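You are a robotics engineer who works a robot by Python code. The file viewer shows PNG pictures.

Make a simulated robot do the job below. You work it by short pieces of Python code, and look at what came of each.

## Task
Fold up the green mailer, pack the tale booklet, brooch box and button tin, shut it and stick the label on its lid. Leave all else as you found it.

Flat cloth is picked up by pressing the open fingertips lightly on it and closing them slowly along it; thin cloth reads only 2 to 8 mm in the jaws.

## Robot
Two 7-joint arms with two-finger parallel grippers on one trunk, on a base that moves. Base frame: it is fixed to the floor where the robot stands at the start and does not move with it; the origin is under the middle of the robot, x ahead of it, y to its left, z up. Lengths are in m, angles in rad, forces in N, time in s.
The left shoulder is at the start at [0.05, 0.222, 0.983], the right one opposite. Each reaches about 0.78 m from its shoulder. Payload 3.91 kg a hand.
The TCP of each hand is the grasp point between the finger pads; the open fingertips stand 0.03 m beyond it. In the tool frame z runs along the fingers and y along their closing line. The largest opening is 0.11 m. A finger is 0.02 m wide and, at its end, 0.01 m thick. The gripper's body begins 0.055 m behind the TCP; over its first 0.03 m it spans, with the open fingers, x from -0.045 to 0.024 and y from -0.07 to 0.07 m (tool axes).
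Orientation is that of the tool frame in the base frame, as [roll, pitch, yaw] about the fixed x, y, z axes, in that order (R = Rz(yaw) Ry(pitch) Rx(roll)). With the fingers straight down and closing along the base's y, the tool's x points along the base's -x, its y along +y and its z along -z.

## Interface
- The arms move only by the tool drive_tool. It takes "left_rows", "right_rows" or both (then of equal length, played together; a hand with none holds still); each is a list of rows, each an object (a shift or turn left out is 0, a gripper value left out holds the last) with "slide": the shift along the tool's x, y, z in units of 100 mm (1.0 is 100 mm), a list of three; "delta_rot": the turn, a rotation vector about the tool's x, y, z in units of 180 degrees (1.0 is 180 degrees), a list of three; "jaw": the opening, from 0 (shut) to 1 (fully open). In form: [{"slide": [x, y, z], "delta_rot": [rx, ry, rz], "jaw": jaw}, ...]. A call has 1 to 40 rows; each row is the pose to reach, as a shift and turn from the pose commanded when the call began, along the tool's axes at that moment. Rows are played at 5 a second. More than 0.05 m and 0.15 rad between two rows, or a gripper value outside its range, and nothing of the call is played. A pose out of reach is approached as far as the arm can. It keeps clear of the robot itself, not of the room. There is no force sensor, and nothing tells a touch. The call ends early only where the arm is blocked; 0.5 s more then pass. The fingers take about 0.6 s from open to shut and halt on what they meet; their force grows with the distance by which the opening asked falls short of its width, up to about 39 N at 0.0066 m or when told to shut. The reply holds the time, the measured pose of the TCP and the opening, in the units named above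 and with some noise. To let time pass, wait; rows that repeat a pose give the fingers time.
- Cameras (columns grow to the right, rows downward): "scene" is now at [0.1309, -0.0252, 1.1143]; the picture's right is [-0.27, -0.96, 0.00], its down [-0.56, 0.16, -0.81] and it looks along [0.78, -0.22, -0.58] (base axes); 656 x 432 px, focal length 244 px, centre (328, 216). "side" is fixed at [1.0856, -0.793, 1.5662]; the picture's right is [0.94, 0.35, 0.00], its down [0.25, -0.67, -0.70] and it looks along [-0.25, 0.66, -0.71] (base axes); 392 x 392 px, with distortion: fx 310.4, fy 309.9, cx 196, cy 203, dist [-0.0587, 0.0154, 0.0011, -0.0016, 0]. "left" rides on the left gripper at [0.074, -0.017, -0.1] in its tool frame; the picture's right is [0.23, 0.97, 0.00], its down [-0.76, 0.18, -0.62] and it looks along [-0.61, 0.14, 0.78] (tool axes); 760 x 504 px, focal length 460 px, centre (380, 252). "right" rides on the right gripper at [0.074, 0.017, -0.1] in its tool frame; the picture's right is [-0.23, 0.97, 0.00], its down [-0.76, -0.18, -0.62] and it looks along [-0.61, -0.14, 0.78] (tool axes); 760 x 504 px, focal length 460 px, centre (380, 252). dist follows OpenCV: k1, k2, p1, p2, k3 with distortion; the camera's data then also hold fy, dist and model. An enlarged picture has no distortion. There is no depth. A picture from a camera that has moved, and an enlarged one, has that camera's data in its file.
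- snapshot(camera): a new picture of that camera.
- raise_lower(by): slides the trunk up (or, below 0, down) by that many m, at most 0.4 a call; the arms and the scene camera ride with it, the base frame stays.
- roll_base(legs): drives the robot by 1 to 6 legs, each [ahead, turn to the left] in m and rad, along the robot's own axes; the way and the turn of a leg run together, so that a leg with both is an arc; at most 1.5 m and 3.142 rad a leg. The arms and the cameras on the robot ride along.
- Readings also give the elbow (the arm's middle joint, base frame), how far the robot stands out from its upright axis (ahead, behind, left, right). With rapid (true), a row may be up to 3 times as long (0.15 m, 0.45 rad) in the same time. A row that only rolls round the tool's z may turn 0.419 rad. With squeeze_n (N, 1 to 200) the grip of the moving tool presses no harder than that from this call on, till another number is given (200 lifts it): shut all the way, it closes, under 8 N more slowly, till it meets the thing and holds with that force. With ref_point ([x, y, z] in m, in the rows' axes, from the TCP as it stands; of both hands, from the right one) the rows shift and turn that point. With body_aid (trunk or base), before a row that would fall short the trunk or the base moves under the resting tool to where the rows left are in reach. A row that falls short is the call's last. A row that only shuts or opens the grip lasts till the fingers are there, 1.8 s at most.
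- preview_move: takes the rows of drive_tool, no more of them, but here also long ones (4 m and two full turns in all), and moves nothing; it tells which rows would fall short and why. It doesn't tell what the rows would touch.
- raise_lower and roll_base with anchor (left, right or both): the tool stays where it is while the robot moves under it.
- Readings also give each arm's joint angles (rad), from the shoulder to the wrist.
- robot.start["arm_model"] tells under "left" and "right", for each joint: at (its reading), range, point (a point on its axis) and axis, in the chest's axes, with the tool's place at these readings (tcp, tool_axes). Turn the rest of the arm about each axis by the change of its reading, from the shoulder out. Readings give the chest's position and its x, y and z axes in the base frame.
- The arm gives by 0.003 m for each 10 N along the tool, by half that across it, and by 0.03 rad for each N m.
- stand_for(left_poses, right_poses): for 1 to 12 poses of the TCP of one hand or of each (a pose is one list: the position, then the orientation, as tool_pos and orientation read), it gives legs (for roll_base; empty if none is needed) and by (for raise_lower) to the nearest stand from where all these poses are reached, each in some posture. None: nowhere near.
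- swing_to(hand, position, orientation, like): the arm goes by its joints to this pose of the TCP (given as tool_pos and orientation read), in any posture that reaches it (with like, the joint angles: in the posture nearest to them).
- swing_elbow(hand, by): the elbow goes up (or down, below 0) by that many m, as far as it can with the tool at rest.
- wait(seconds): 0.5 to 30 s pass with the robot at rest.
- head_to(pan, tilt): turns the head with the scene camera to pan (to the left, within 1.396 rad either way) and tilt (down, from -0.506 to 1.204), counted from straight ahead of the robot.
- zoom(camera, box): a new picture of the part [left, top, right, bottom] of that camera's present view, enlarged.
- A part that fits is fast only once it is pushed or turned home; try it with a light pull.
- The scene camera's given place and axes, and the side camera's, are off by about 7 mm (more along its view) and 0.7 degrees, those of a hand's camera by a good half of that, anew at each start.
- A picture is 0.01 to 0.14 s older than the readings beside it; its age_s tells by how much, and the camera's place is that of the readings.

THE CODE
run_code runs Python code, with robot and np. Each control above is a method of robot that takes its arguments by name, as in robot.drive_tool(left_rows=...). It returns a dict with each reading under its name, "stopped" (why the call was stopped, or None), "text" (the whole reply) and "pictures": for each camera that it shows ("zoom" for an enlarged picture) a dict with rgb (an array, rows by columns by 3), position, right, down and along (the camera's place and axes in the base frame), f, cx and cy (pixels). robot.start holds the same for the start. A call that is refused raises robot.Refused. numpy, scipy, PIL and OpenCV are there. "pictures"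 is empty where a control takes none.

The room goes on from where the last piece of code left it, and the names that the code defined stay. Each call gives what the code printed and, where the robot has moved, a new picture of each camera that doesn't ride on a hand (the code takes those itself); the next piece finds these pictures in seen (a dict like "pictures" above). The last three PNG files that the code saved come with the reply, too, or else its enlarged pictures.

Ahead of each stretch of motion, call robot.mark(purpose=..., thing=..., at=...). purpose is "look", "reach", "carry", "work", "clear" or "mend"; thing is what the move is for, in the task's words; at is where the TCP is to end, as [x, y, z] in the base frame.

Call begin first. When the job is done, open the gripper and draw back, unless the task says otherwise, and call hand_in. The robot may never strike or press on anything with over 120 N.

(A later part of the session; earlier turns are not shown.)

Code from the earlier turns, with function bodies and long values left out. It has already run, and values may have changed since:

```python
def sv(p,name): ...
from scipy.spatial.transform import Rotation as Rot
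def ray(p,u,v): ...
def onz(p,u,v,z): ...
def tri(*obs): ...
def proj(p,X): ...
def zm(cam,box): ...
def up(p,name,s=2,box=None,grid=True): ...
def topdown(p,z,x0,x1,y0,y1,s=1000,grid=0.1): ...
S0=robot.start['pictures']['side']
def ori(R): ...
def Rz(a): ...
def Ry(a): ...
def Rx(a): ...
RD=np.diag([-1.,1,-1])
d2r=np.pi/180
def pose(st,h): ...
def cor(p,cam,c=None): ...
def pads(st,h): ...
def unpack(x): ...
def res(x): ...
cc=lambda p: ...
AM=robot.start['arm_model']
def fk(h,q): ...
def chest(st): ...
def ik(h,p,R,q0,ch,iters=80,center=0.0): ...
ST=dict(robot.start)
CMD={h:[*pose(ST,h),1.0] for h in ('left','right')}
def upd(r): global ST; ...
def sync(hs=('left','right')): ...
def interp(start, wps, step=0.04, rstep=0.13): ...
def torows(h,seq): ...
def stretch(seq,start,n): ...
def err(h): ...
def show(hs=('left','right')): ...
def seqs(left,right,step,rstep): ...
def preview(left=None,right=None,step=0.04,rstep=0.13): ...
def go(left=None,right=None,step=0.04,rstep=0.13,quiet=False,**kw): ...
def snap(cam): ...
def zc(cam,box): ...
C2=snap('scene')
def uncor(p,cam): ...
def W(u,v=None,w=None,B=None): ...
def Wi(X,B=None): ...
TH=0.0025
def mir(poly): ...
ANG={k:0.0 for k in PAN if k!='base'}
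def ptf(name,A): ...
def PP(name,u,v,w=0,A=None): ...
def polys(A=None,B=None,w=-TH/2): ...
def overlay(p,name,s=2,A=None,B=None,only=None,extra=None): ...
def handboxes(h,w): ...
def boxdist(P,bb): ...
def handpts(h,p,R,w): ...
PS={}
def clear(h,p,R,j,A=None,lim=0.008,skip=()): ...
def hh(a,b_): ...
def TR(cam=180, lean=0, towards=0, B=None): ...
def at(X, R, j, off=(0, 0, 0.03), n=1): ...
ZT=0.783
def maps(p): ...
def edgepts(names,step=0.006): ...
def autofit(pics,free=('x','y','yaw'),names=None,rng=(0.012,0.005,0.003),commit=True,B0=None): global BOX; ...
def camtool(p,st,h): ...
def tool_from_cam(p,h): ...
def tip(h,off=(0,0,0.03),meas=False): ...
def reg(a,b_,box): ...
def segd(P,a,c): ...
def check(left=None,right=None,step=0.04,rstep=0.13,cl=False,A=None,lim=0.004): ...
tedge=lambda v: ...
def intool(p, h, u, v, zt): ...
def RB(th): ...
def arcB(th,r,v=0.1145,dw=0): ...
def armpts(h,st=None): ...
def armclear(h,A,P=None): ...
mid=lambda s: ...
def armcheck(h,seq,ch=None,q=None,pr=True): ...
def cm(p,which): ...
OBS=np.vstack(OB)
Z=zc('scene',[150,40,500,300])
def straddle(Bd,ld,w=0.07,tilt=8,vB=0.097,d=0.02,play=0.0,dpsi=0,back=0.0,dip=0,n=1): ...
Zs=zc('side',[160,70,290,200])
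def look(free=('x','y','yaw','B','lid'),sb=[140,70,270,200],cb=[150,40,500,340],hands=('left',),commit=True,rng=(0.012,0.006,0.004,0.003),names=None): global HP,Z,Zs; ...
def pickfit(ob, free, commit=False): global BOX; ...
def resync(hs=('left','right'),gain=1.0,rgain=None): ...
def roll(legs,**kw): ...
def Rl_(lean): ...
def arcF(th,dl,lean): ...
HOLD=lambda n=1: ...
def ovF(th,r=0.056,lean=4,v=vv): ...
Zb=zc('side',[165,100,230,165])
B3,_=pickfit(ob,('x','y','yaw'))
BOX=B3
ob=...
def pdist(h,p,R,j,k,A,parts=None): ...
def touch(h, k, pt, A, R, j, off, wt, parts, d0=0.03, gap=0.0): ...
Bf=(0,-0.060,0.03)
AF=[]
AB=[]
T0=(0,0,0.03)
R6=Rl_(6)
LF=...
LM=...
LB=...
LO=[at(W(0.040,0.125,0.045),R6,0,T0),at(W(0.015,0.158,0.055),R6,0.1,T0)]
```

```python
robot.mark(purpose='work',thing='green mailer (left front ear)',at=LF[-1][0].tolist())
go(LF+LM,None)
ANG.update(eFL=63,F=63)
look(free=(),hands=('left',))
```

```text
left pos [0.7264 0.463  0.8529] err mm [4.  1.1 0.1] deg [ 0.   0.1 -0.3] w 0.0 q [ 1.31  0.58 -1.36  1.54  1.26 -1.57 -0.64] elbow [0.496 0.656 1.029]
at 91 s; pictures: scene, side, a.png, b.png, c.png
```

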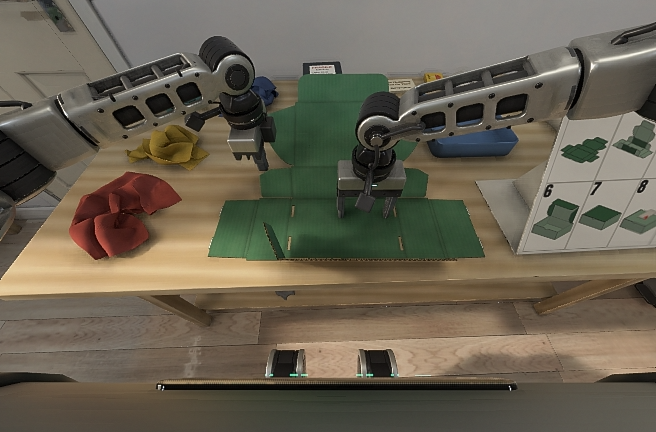

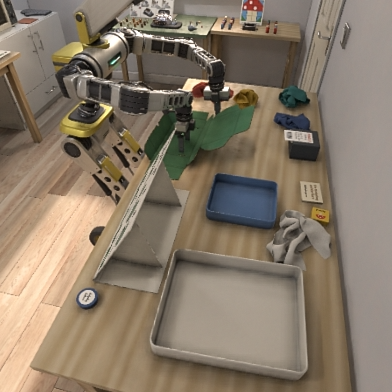

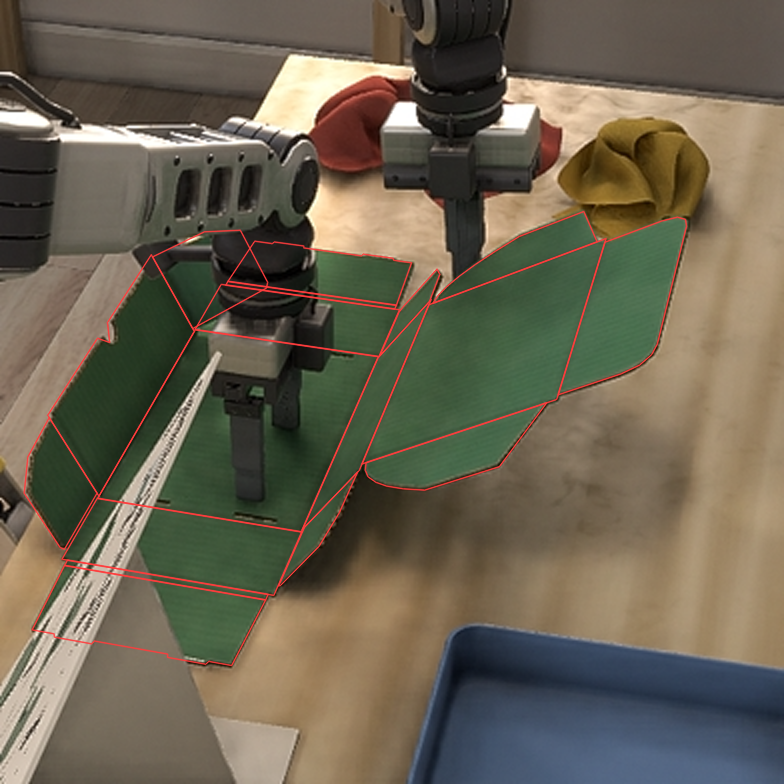

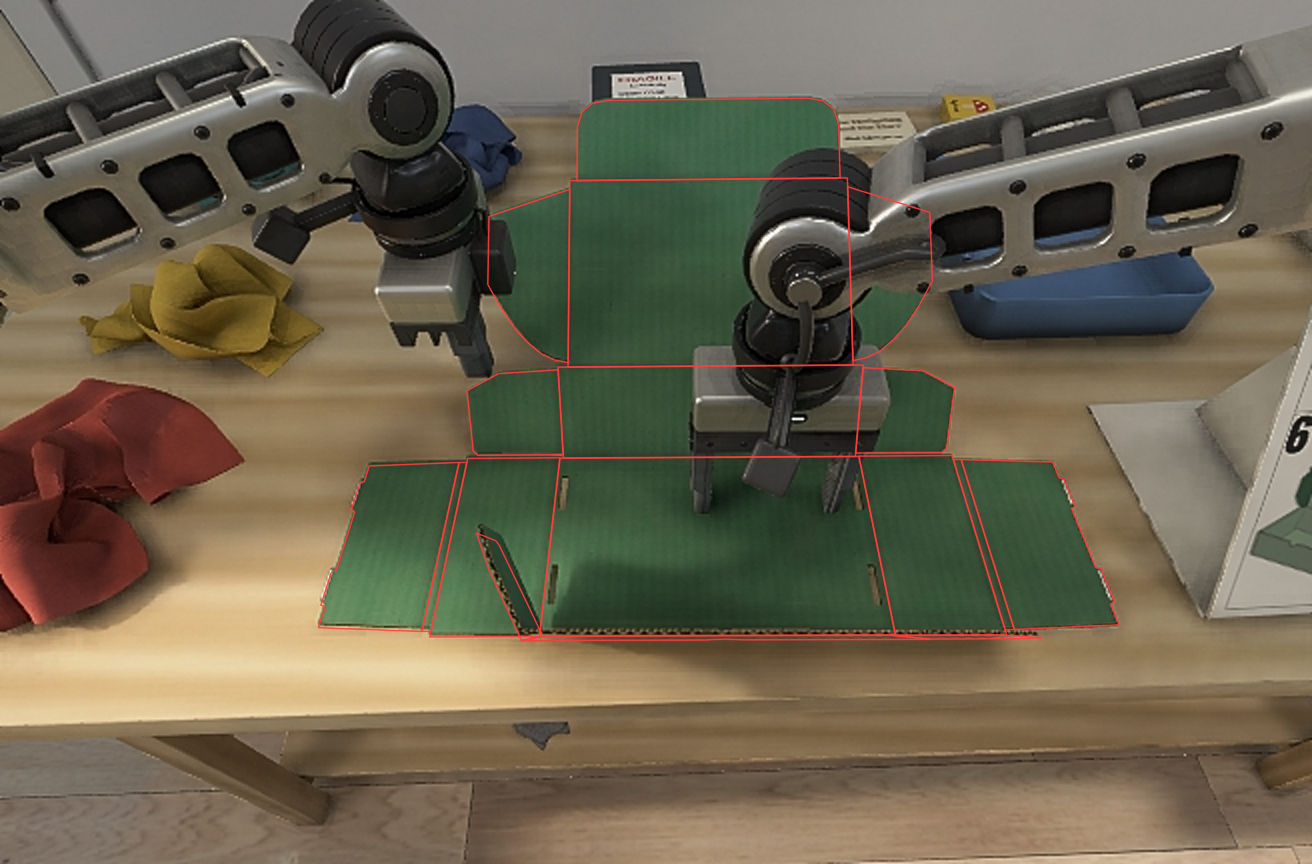

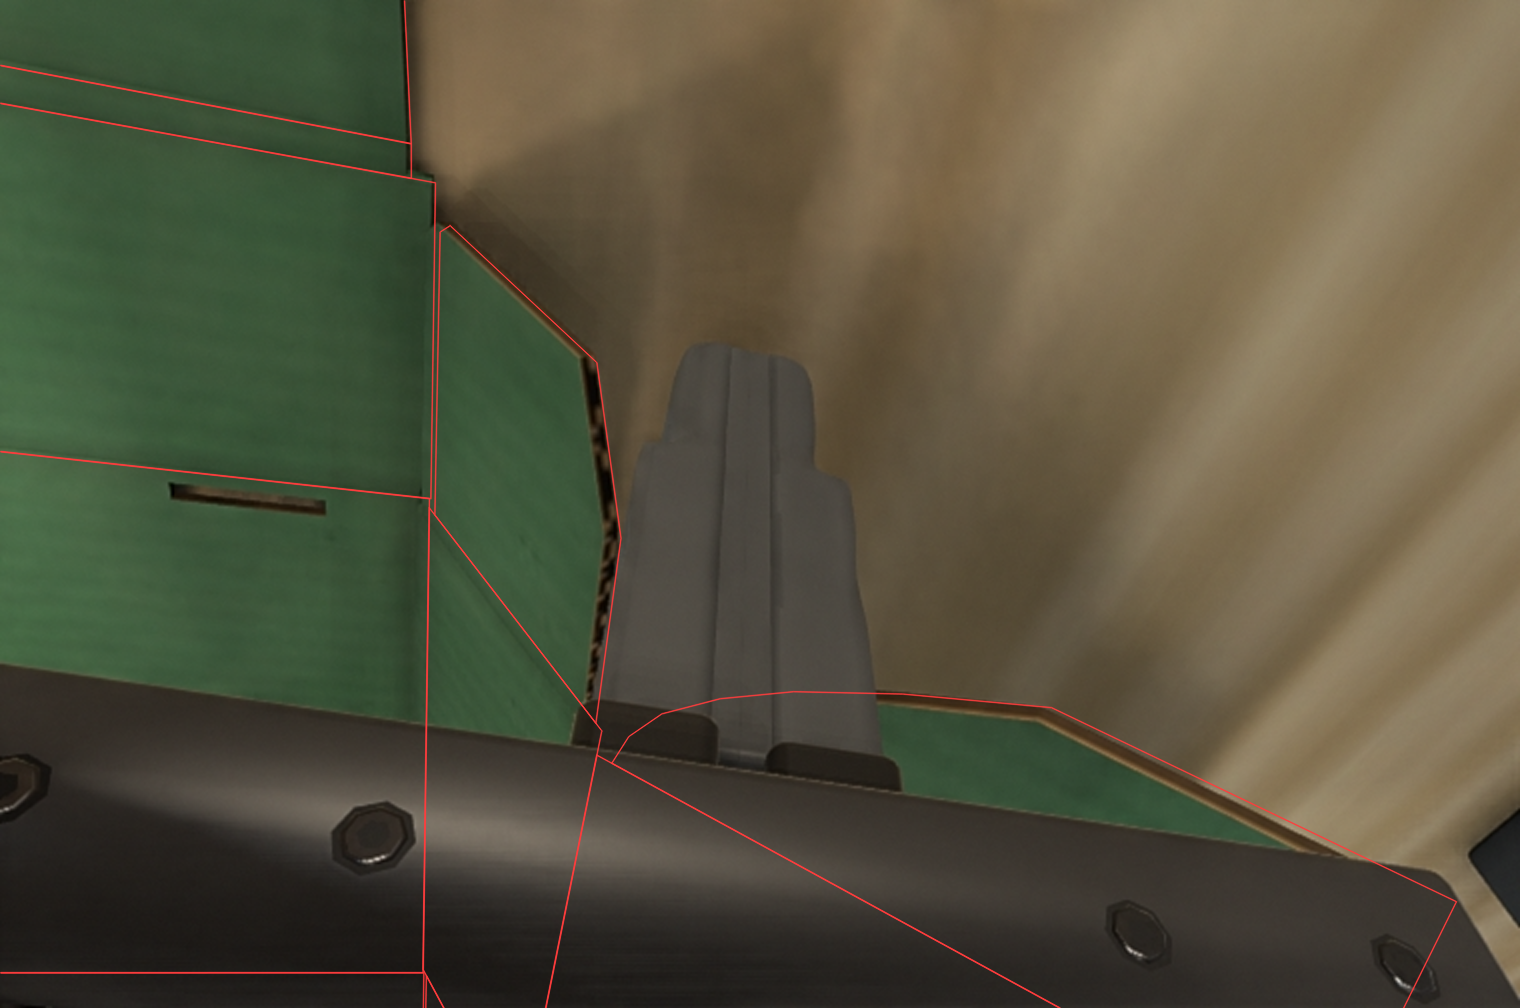

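```python
robot.mark(purpose='work',thing='green mailer (left back ear)',at=LB[-1][0].tolist())
go(LB+LO,None)
ANG.update(eBL=65,eFL=65,F=65,B=57,lid=-27)
look(free=(),hands=('left',))
```

```text
left pos [0.6118 0.4284 0.8673] err mm [-0.7 -0.5 -0.5] deg [-0.2 -0.1 -0.1] w 0.0106 q [ 1.25  0.71 -1.34  2.05  1.26 -1.66 -0.28] elbow [0.467 0.686 1.026]
at 94 s; pictures: scene, side, a.png, b.png, c.png
```

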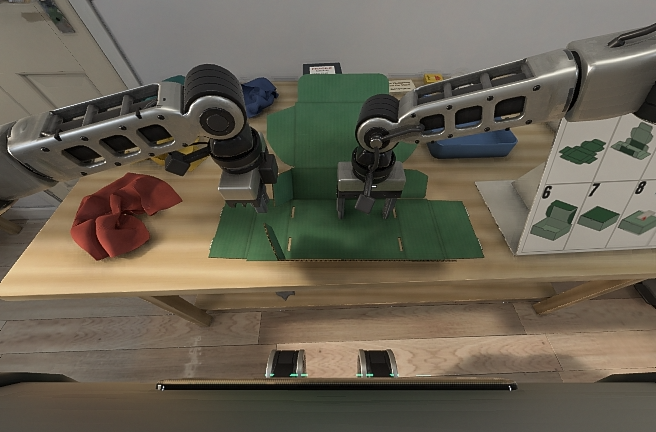

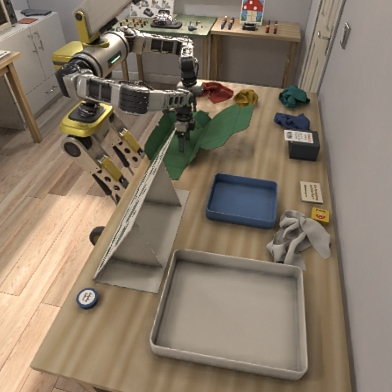

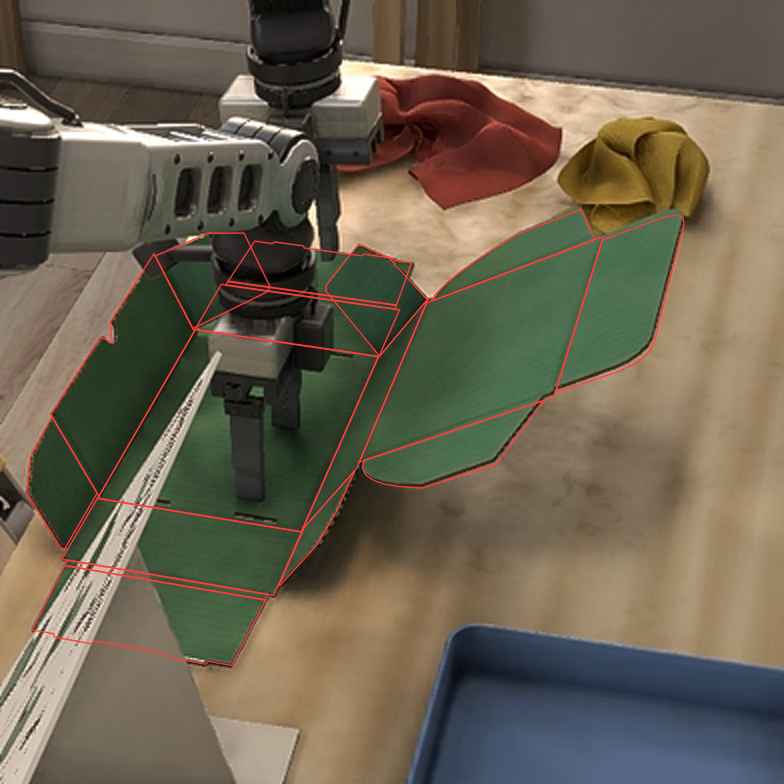

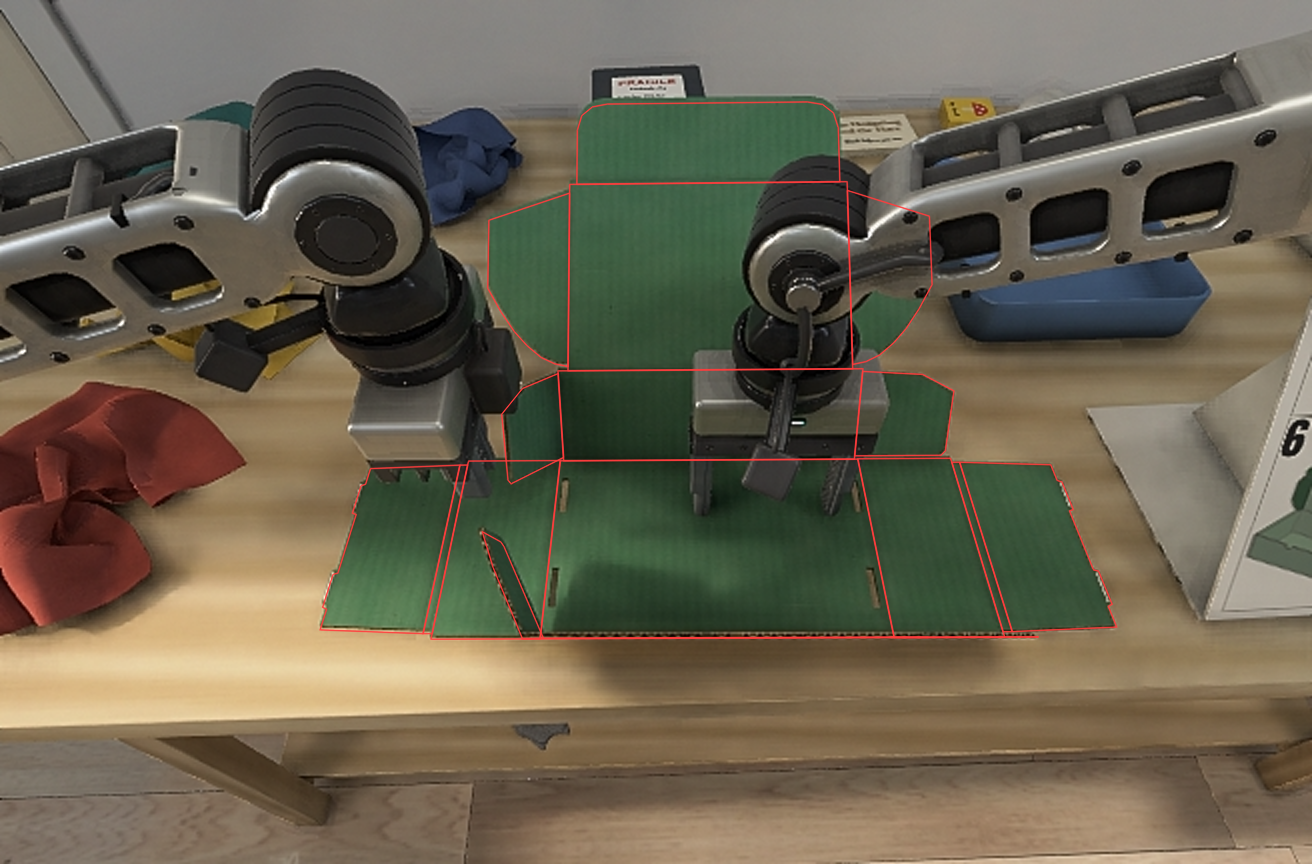

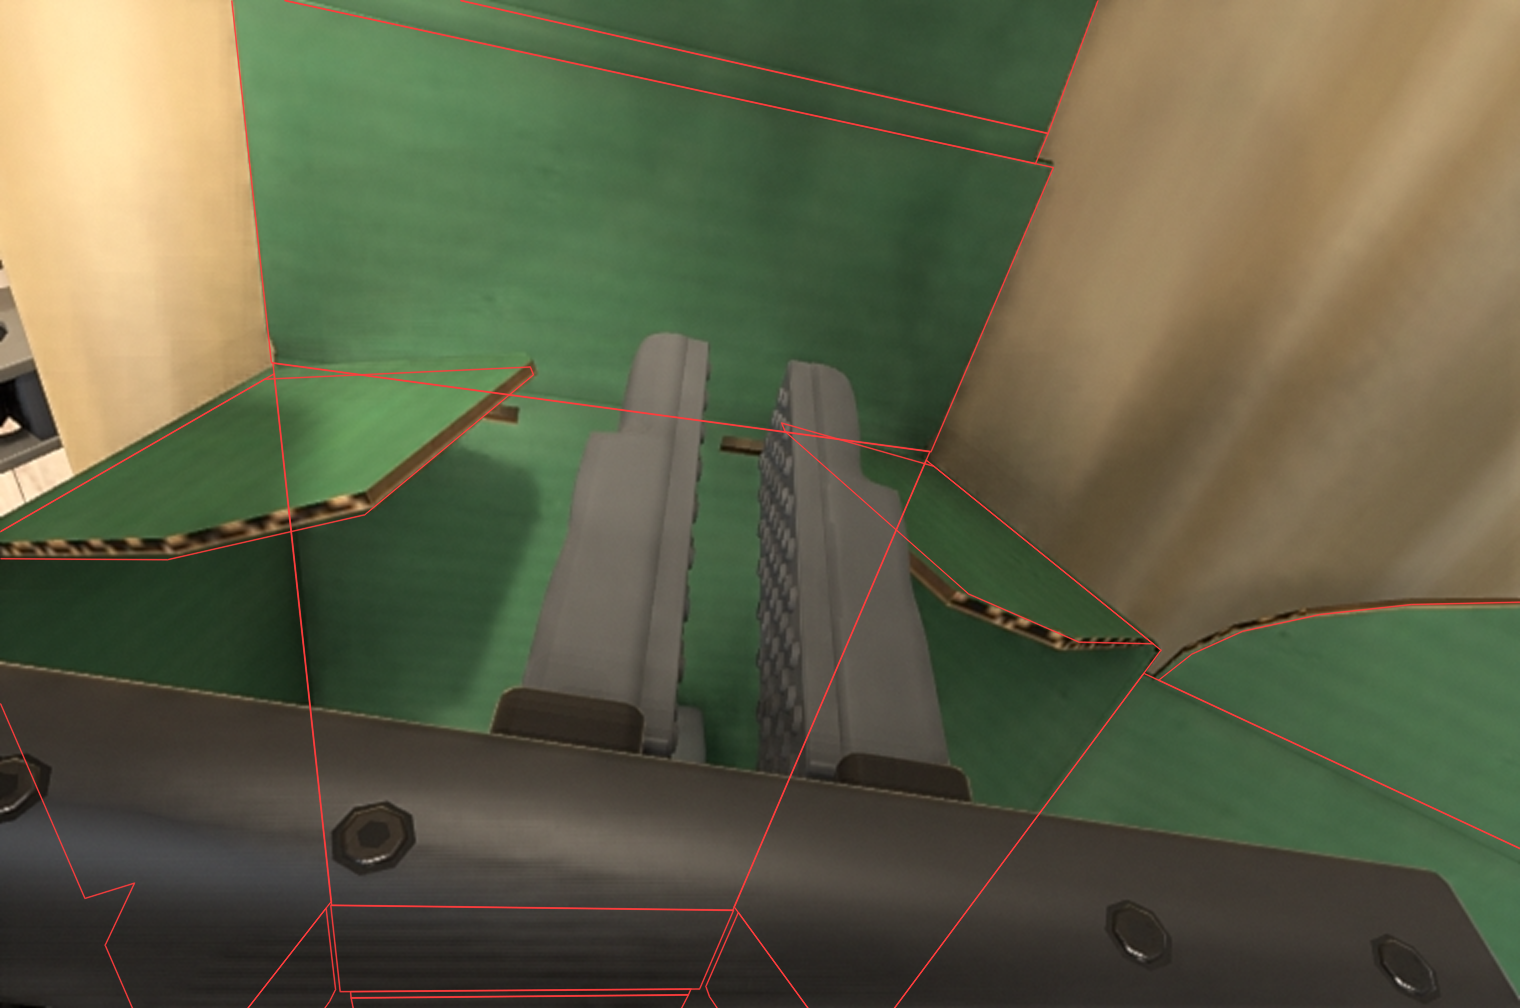

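```python
ANG.update(eBL=65.5,eFL=65,F=64.5,B=56.5,lid=-26)
def RS(sg,lean=2,tilt=0,yaw=0):
    # hand at the side flap (sg=+1 left, -1 right): camera toward the robot, leaning outward by lean, away from the robot by tilt
    return Rz(BOX[2])@Rx(-sg*lean*d2r)@Rz(sg*yaw*d2r)@Ry(tilt*d2r)@RD
print(np.round(Rz(-BOX[2])@RS(1,10,0,0),2),np.round(Rz(-BOX[2])@RS(1,0,20,0),2))
Cn=(0.010,0.055,0.03)
def slerp(Ra,Rb,s): return Ra@Rot.from_rotvec(Rot.from_matrix(Ra.T@Rb).as_rotvec()*s).as_matrix()
R1_=RS(1,2,0,3)
wl=[at(W(0.005,0.205,0.055),slerp(CMD['left'][1],R1_,0.4),0.35,T0),at(W(-0.010,0.272,0.018),R1_,1,Cn)]
check(wl,cl=True,lim=0.008)
for le,ti in ((15,25),(25,20),(30,0)):
    armcheck('left',[wl[-1],at(W(0,0.24,0.05),RS(1,le,ti,0),1,Cn)])
print(AM['left']['range'])
```

```text
[[-1.    0.   -0.  ]
 [-0.    0.98 -0.17]
 [ 0.   -0.17 -0.98]] [[-0.94  0.   -0.34]
 [-0.    1.   -0.  ]
 [ 0.34  0.   -0.94]]
left ik err 0.0002 board: arm 0.436 hand 0.435  joint margin 0.31  things -0.008 q [ 1.06  0.88 -1.21  2.03  1.28 -1.64  1.13] elbow [0.415 0.719 1.001]
hand-hand (95.8, 'body')
14 rows: every row is in reach
left ik err 0.0002 board: arm 0.492 hand 0.440  joint margin 0.18  things -0.008 q [ 1.13  0.7  -1.13  1.6   1.74 -1.83  0.84] elbow [0.459 0.684 1.   ]
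left ik err 0.0000 board: arm 0.492 hand 0.445  joint margin 0.31  things -0.008 q [ 1.07  0.82 -1.05  1.68  1.8  -1.69  0.75] elbow [0.43  0.708 0.999]
left ik err 0.0000 board: arm 0.492 hand 0.452  joint margin 0.36  things -0.008 q [ 0.94  1.06 -0.97  2.01  1.67 -1.34  0.83] elbow [0.368 0.747 1.01 ]
[[-1.15192, 2.96706], [-0.40143, 2.56563], [-2.56563, 2.56563], [0.03491, 2.51327], [-2.86234, 2.86234], [-2.00713, 2.00713], [-3.00197, 3.00197]]
at 94 s; pictures: scene, side
```

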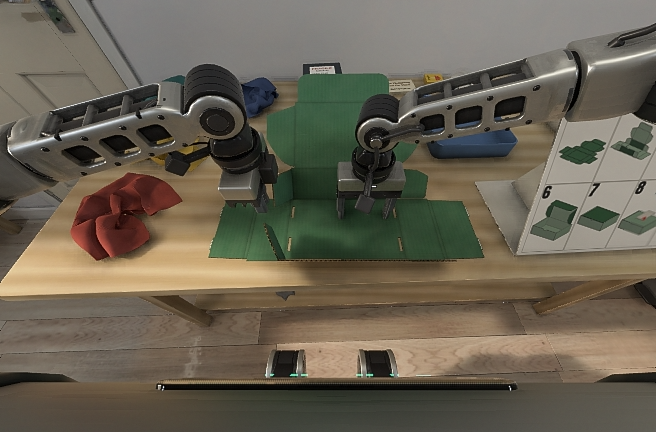

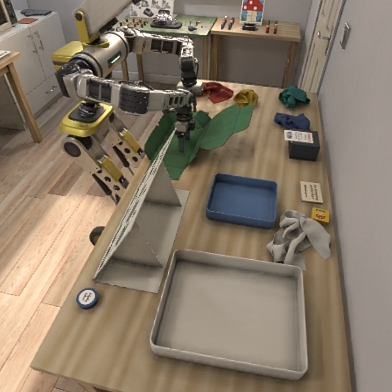

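```python
print(OBS.shape,OBS.max(0))
Zr=zc('scene',[40,90,240,280]);Zq=zc('side',[170,65,290,135])
g=np.stack(np.meshgrid(np.arange(0.42,0.95,0.006),np.arange(0.5,0.98,0.006),np.arange(0.784,0.93,0.004)),-1).reshape(-1,3)
def hull(which,pics):
    ok=np.ones(len(g),bool)
    for p in pics:
        uv=proj(p,g).round().astype(int);m=cm(p,which);ins=(uv[:,0]>=0)&(uv[:,0]<m.shape[1])&(uv[:,1]>=0)&(uv[:,1]<m.shape[0])
        ok&=ins;ok[ins]&=m[uv[ins,1],uv[ins,0]]
    return g[ok]
for which in ('red','yel'):
    H_=hull(which,[C2,cc(S0),Zr] if which=='red' else [C2,cc(S0)]);print(which,len(H_),H_.min(0),H_.max(0),np.percentile(H_[:,2],[50,90,99]))
S_,n_=seqs(wl,None,0.04,0.13)
for s in S_['left'][::3]:
    Q=(OBS-s[0])@s[1];print({k:round(boxdist(Q,bb).min(),3) for k,bb in handboxes('left',s[2]*0.11).items() if boxdist(Q,bb).min()<0.04})
up(Zr,'a.png',1);up(Zq,'b.png',2)
```

```text
(5818, 3) [1.14  0.866 0.922]
red 14838 [0.498 0.548 0.784] [0.714 0.866 0.916] [0.816 0.864 0.896]
yel 6968 [0.738 0.608 0.784] [0.864 0.86  0.88 ] [0.812 0.844 0.868]
{'cam': np.float64(0.038)}
{}
{'rail': np.float64(0.023), 'body': np.float64(0.026)}
{'fin+': np.float64(0.019), 'rail': np.float64(0.002), 'body': np.float64(0.006)}
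{'fin+': np.float64(-0.0), 'rail': np.float64(-0.007), 'body': np.float64(0.001), 'wrist': np.float64(0.035)}
at 94 s; pictures: a.png, b.png
```

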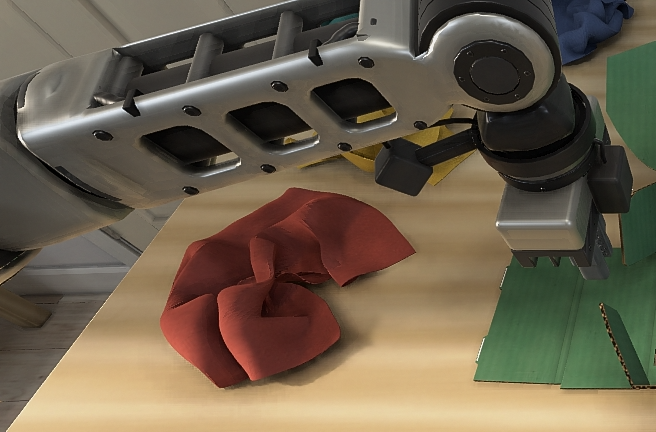

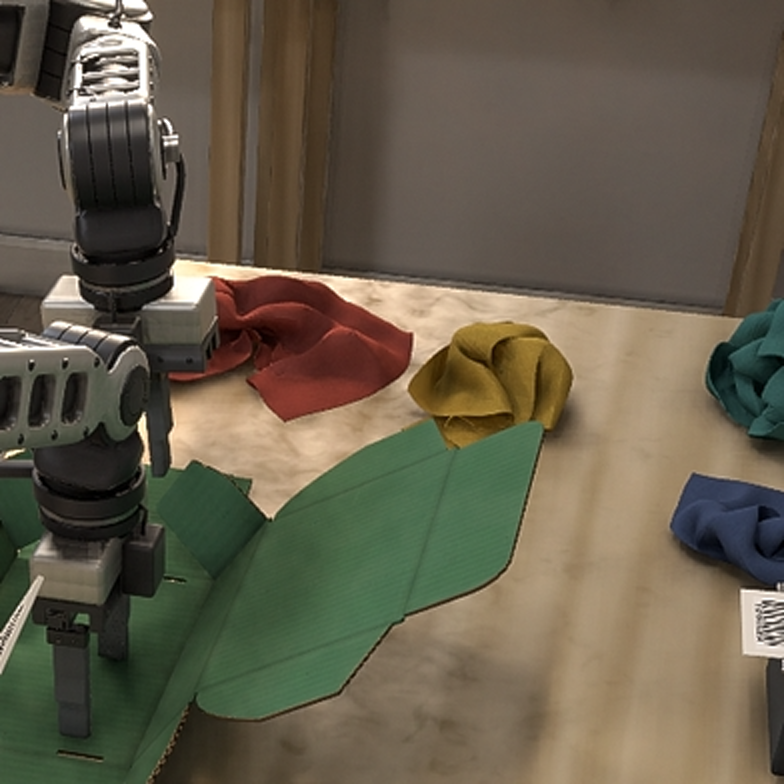

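```python
OBS=OBS[(OBS[:,2]<0.86)&((OBS[:,1]>0.62)|(OBS[:,0]>0.9))]
robot.mark(purpose='reach',thing='green mailer (left side flap)',at=wl[-1][0].tolist())
go(wl,None,rstep=0.145)
look(free=(),hands=('left',))
```

```text
left pos [0.596  0.4863 0.8323] err mm [-0.6 -1.9 -0.6] deg [-0.1 -0.1  0. ] w 0.1099 q [ 1.08  0.89 -1.24  2.03  1.29 -1.62  1.13] elbow [0.416 0.722 1.004]
at 97 s; pictures: scene, side, a.png, b.png, c.png
```

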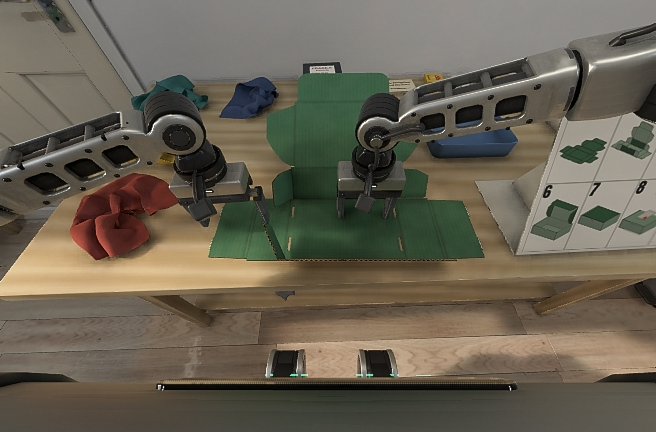

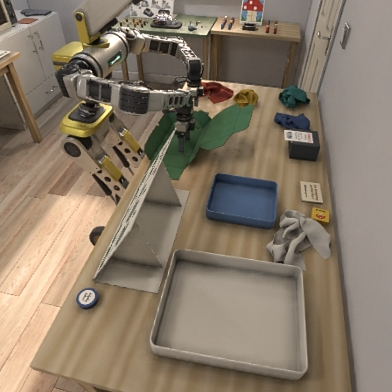

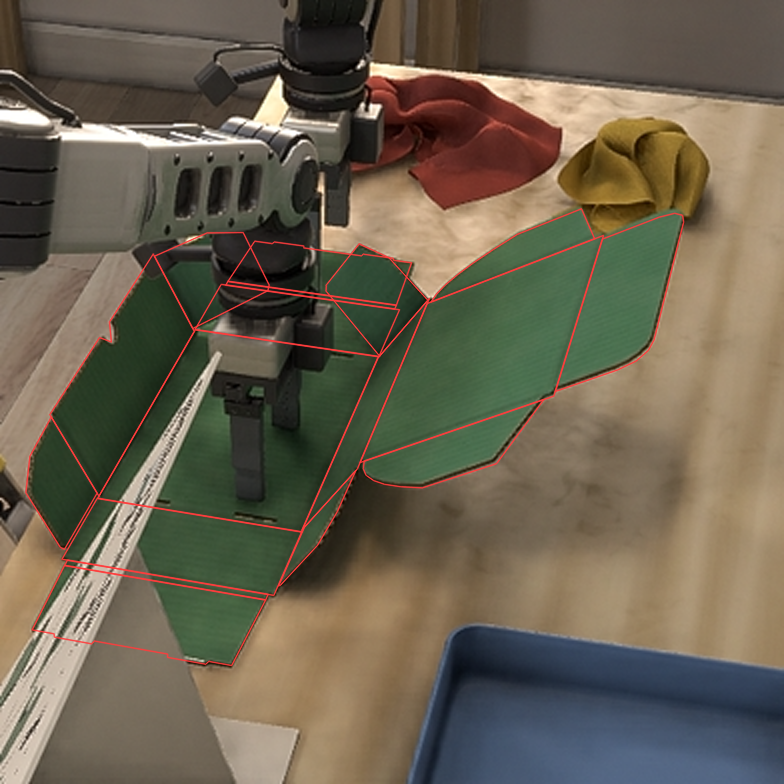

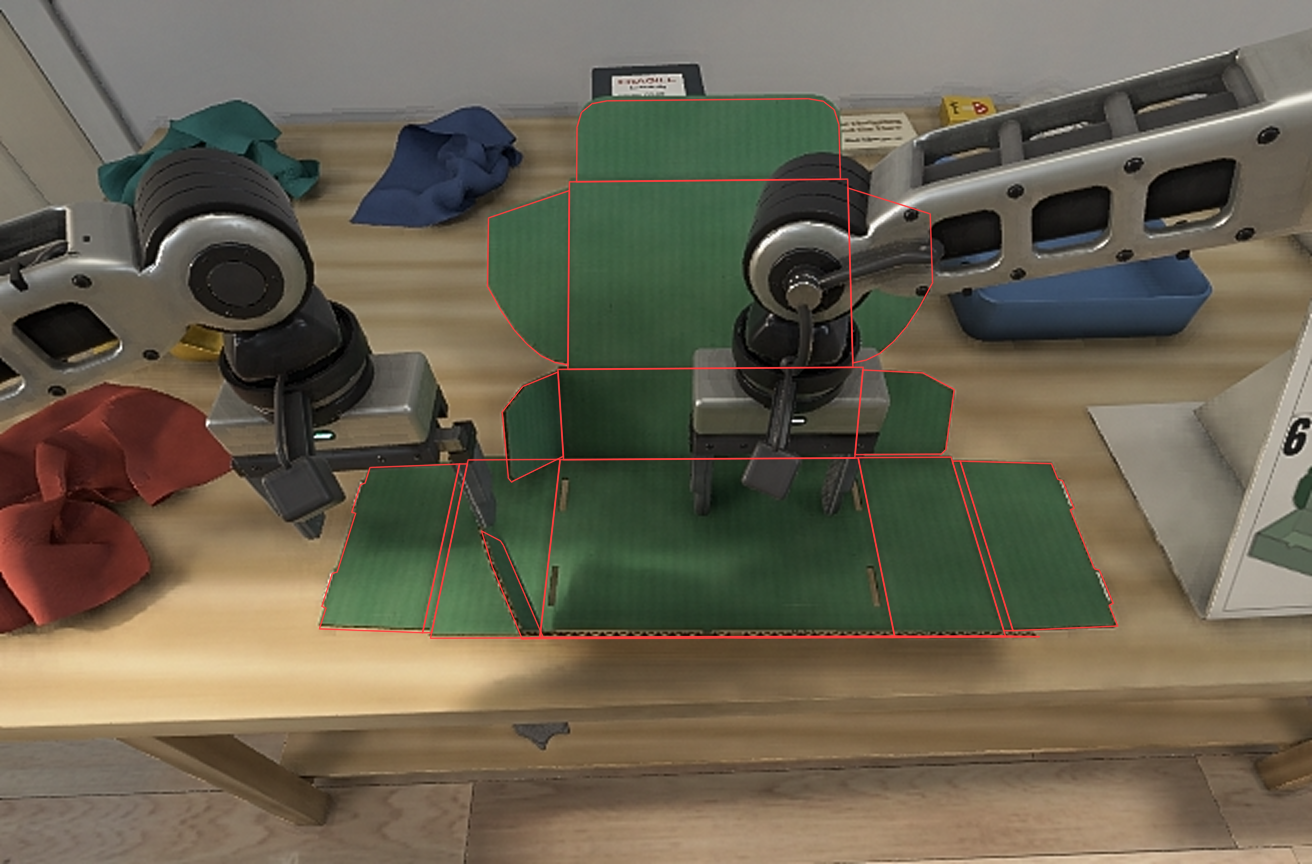

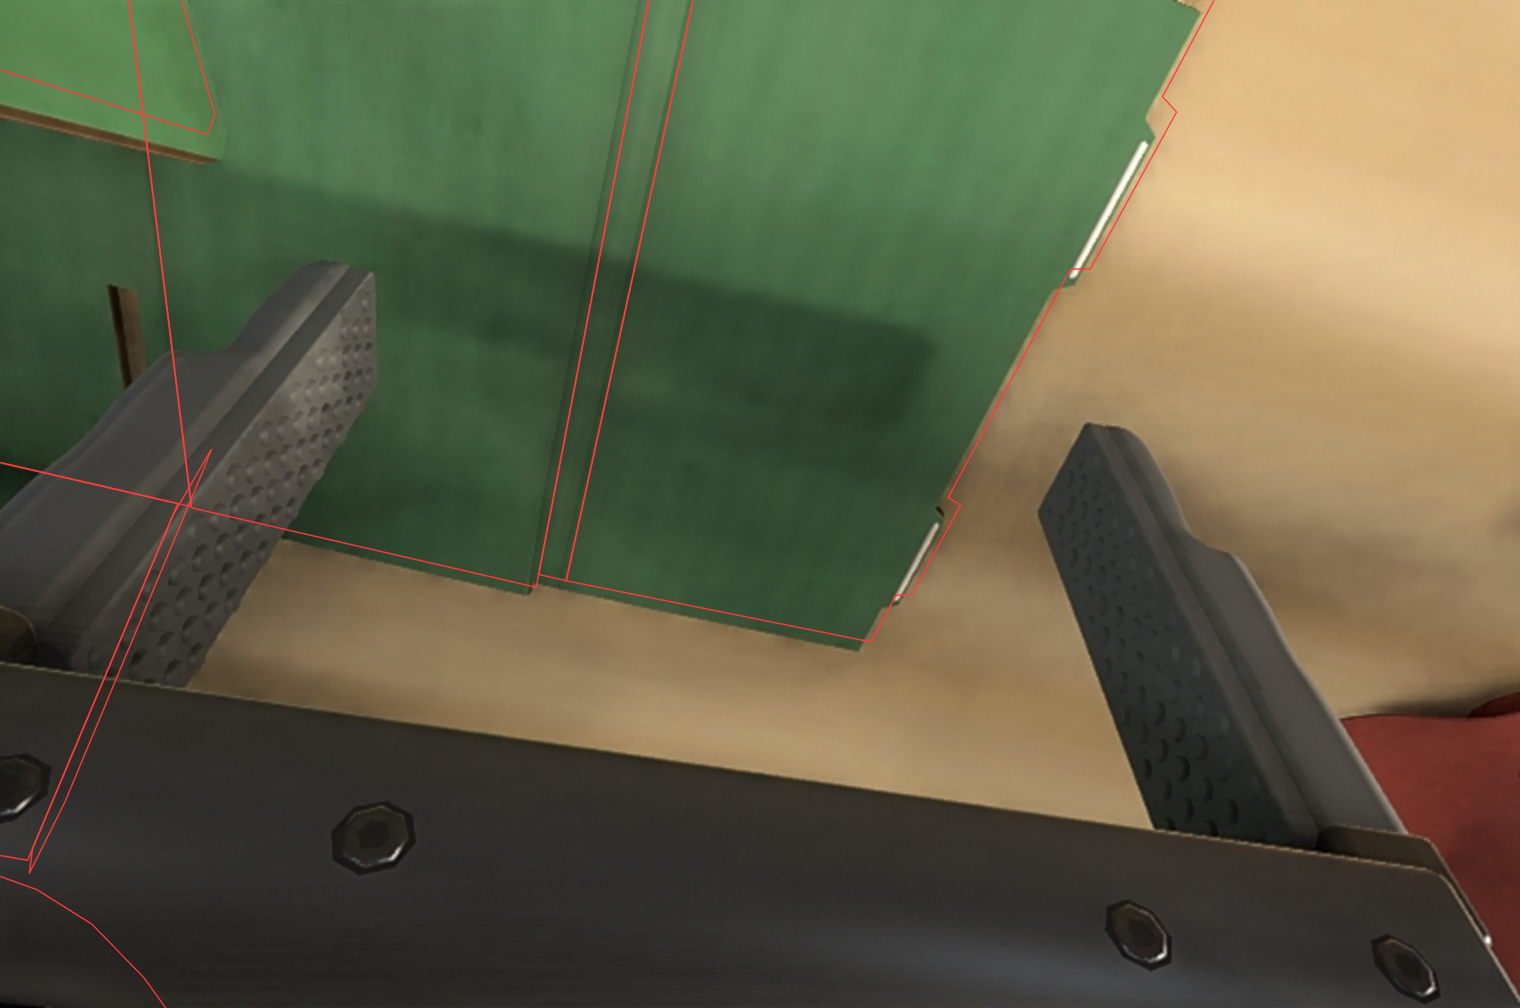

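```python
def snapavg(cam,n=8):
    ps=[robot.snapshot(camera=cam)['pictures'][cam] for _ in range(n)]
    q=dict(ps[0])
    for k in ('position','right','down','along'): q[k]=np.mean([np.array(p[k],float) for p in ps],0)
    q['rgb']=np.mean([p['rgb'] for p in ps],0).round().astype(np.uint8)
    q['sd']=np.std([np.array(p['position'],float) for p in ps],0)
    return q
raw=snapavg('left',10);print(raw['sd']);t,Rm=tool_from_cam(raw,'left')
print('meas-cmd mm',((t-CMD['left'][0])*1000).round(2),np.degrees(Rot.from_matrix(Rm@CMD['left'][1].T).as_rotvec()).round(2))
Lp=cor(raw,'left')
for q in [(1200,12),(1146,118),(1053,290),(936,507),(884,608),(858,650),(529,594)]: print(Wi(onz(Lp,q[0]/2,q[1]/2,ZT)).round(4))
print('pad corners',Wi(t+Rm@np.array(Cn)),proj(Lp,np.array([t+Rm@np.array([x,0.055,0.03]) for x in (0.01,-0.01)]))*2)
```

```text
[0. 0. 0.]
meas-cmd mm [ 1.07 -0.34 -1.04] [-0.2  -0.24 -0.22]
[-0.0643  0.2611  0.    ]
[-0.0498  0.2615  0.    ]
[-0.0212  0.2612  0.    ]
[0.0272 0.2609 0.    ]
[0.0564 0.2612 0.    ]
[0.0706 0.2604 0.    ]
[0.0767 0.1865 0.    ]
pad corners [-0.0086  0.2715  0.0167] [[1096.3154  421.5509]
 [1044.2632  514.7991]]
at 97 s; pictures: none, as the robot has not moved
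```

```python
def endpt(sg,SL,be,rr=0.0721,u=0.0,dl=0.0):
    # lower corner of the inner panel at distance rr-dl from the knee
    ps=(SL+be)*d2r;k=np.array([0.1157+0.0748*np.cos(SL*d2r),-0.00125+0.0748*np.sin(SL*d2r)])
    q=k+(rr-dl)*np.array([np.cos(ps),np.sin(ps)])+0.00125*np.array([np.sin(ps),-np.cos(ps)])
    return np.array([u,sg*q[0],q[1]])
def liftw(sg,SL,be,lean,tilt,yaw,dl=0.0,dep=0.0,dw=0.0,j=1,u=-0.009,rr=0.0721,dv=0.0):
    R=RS(sg,lean,tilt,yaw);X=endpt(sg,SL,be,rr,u,dl)+[0,sg*dv,dw]
    dn=Rz(-BOX[2])@RS(sg,lean,0,0)[:,2]
    return at(W(X+dn*dep),R,j,(0.010,sg*0.055*j,0.03))
def AS(sg,SL,be): return {'SL':SL,'brL':be/2,'IL':be/2} if sg>0 else {'SR':SL,'brR':be/2,'IR':be/2}
st1=[(0,0,2,0,3,-0.005,0,-0.0012),(0,0,2,0,3,0.002,0,-0.0012),(0,0,2,0,3,0.0045,0,-0.001),(0,5,2,0,3,0.0045,0,-0.0005),(0,12,2,7,3,0.0045,0,0),(0,18,4,14,3,0.0045,0,0),(0,24,7,21,1.5,0.0045,0,0),(0,28,14,22,-1,0.0042,0,0),(0,30,22,21,-1,0.003,0.002,0),(2,30,30,19,-1,0.002,0.006,0)]
wl=[liftw(1,*s) for s in st1]
for s,w in zip(st1,wl): print(s[:3],Wi(w[0]+w[1]@np.array(Cn)).round(4),clear('left',*w[:3],A=AS(1,*s[:2]),lim=0.006))
check(wl)
```

```text
(0, 0, 2) [-0.009   0.2676 -0.0037] [('SL', 'tip-', 0.2), ('IL', 'tip+', 3.9)]
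(0, 0, 2) [-0.009   0.2606 -0.0037] [('SL', 'tip-', 0.1), ('IL', 'tip+', -3.0)]
(0, 0, 2) [-0.009   0.2581 -0.0035] [('SL', 'tip-', 0.4), ('IL', 'tip+', -3.7)]
(0, 5, 2) [-0.009   0.258   0.0029] [('IL', 'tip+', -3.5)]
(0, 12, 2) [-0.009   0.2569  0.0116] [('eBL', 'tip-', 4.1), ('eBL', 'fin-', 3.9), ('IL', 'tip+', -4.8)]
(0, 18, 4) [-0.009   0.2552  0.0185] [('eBL', 'tip-', 3.1), ('eBL', 'fin-', 4.8), ('IL', 'tip+', -4.8)]
(0, 24, 7) [-0.009   0.2528  0.0251] [('IL', 'tip+', -4.5)]
(0, 28, 14) [-0.009   0.251   0.0295] [('IL', 'tip+', -4.0)]
(0, 30, 22) [-0.009   0.2502  0.0304] [('IL', 'tip+', -2.7)]
(2, 30, 30) [-0.009   0.2476  0.0323] [('IL', 'tip+', -1.6)]
left ik err 0.0001 board: arm 0.476 hand 0.449  joint margin 0.23  things 0.054 q [ 0.99  0.9  -1.03  1.72  1.84 -1.61  0.64] elbow [0.406 0.722 0.995]
hand-hand (110.6, 'rail')
14 rows: every row is in reach
at 97 s; pictures: scene, side
```

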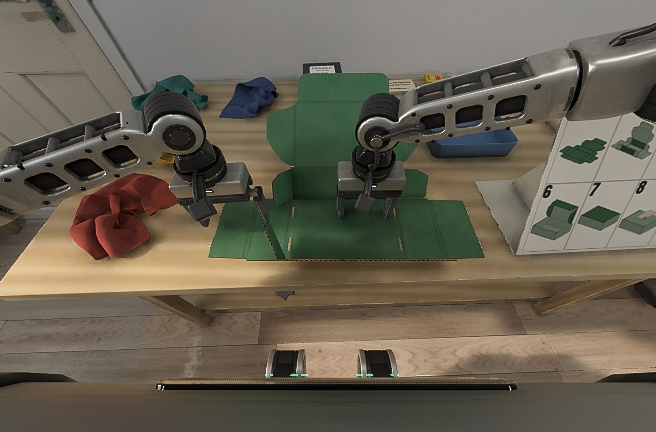

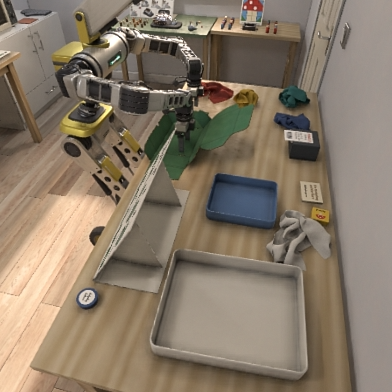

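```python
st1=[(0,0,2.8,0,3,-0.005,0,-0.0012),(0,0,2.8,0,3,0.002,0,-0.0012),(0,0,2.8,0,3,0.0045,0,-0.001),(0,5,2.5,0,3,0.0045,0,-0.0005),(0,12,2,7,3,0.0045,0,0),(0,18,4,14,3,0.0045,0,0),(0,24,7,21,1.5,0.0045,0,0),(0,28,14,22,-1,0.0042,0,0),(0,30,22,21,-1,0.003,0.002,0),(2,30,30,19,-1,0.002,0.006,0)]
wl=[liftw(1,*s,u=-0.0105) for s in st1]
wl[0]=wl[0][:3]+(2,)
robot.mark(purpose='work',thing='green mailer (left side flap)',at=wl[-1][0].tolist())
go(wl,None,rstep=0.148);show(['right'])
ANG.update(AS(1,5,28))
look(free=(),hands=('left',))
```

```text
left pos [0.605  0.4835 0.8644] err mm [ 2.8  1.2 -0.3] deg [ 0.4 -0.  -0.2] w 0.1099 q [ 0.98  0.89 -1.01  1.72  1.82 -1.62  0.65] elbow [0.408 0.718 0.991]
right pos [0.6527 0.234  0.8133] err mm [-0.7  0.7 10.8] deg [ 0.  -0.3 -0.4] w 0.0827 q [ 1.66  0.41 -1.98  1.77 -1.57  1.18 -1.8 ] elbow [ 0.601 -0.029  1.111]
at 99 s; pictures: scene, side, a.png, b.png, c.png
```

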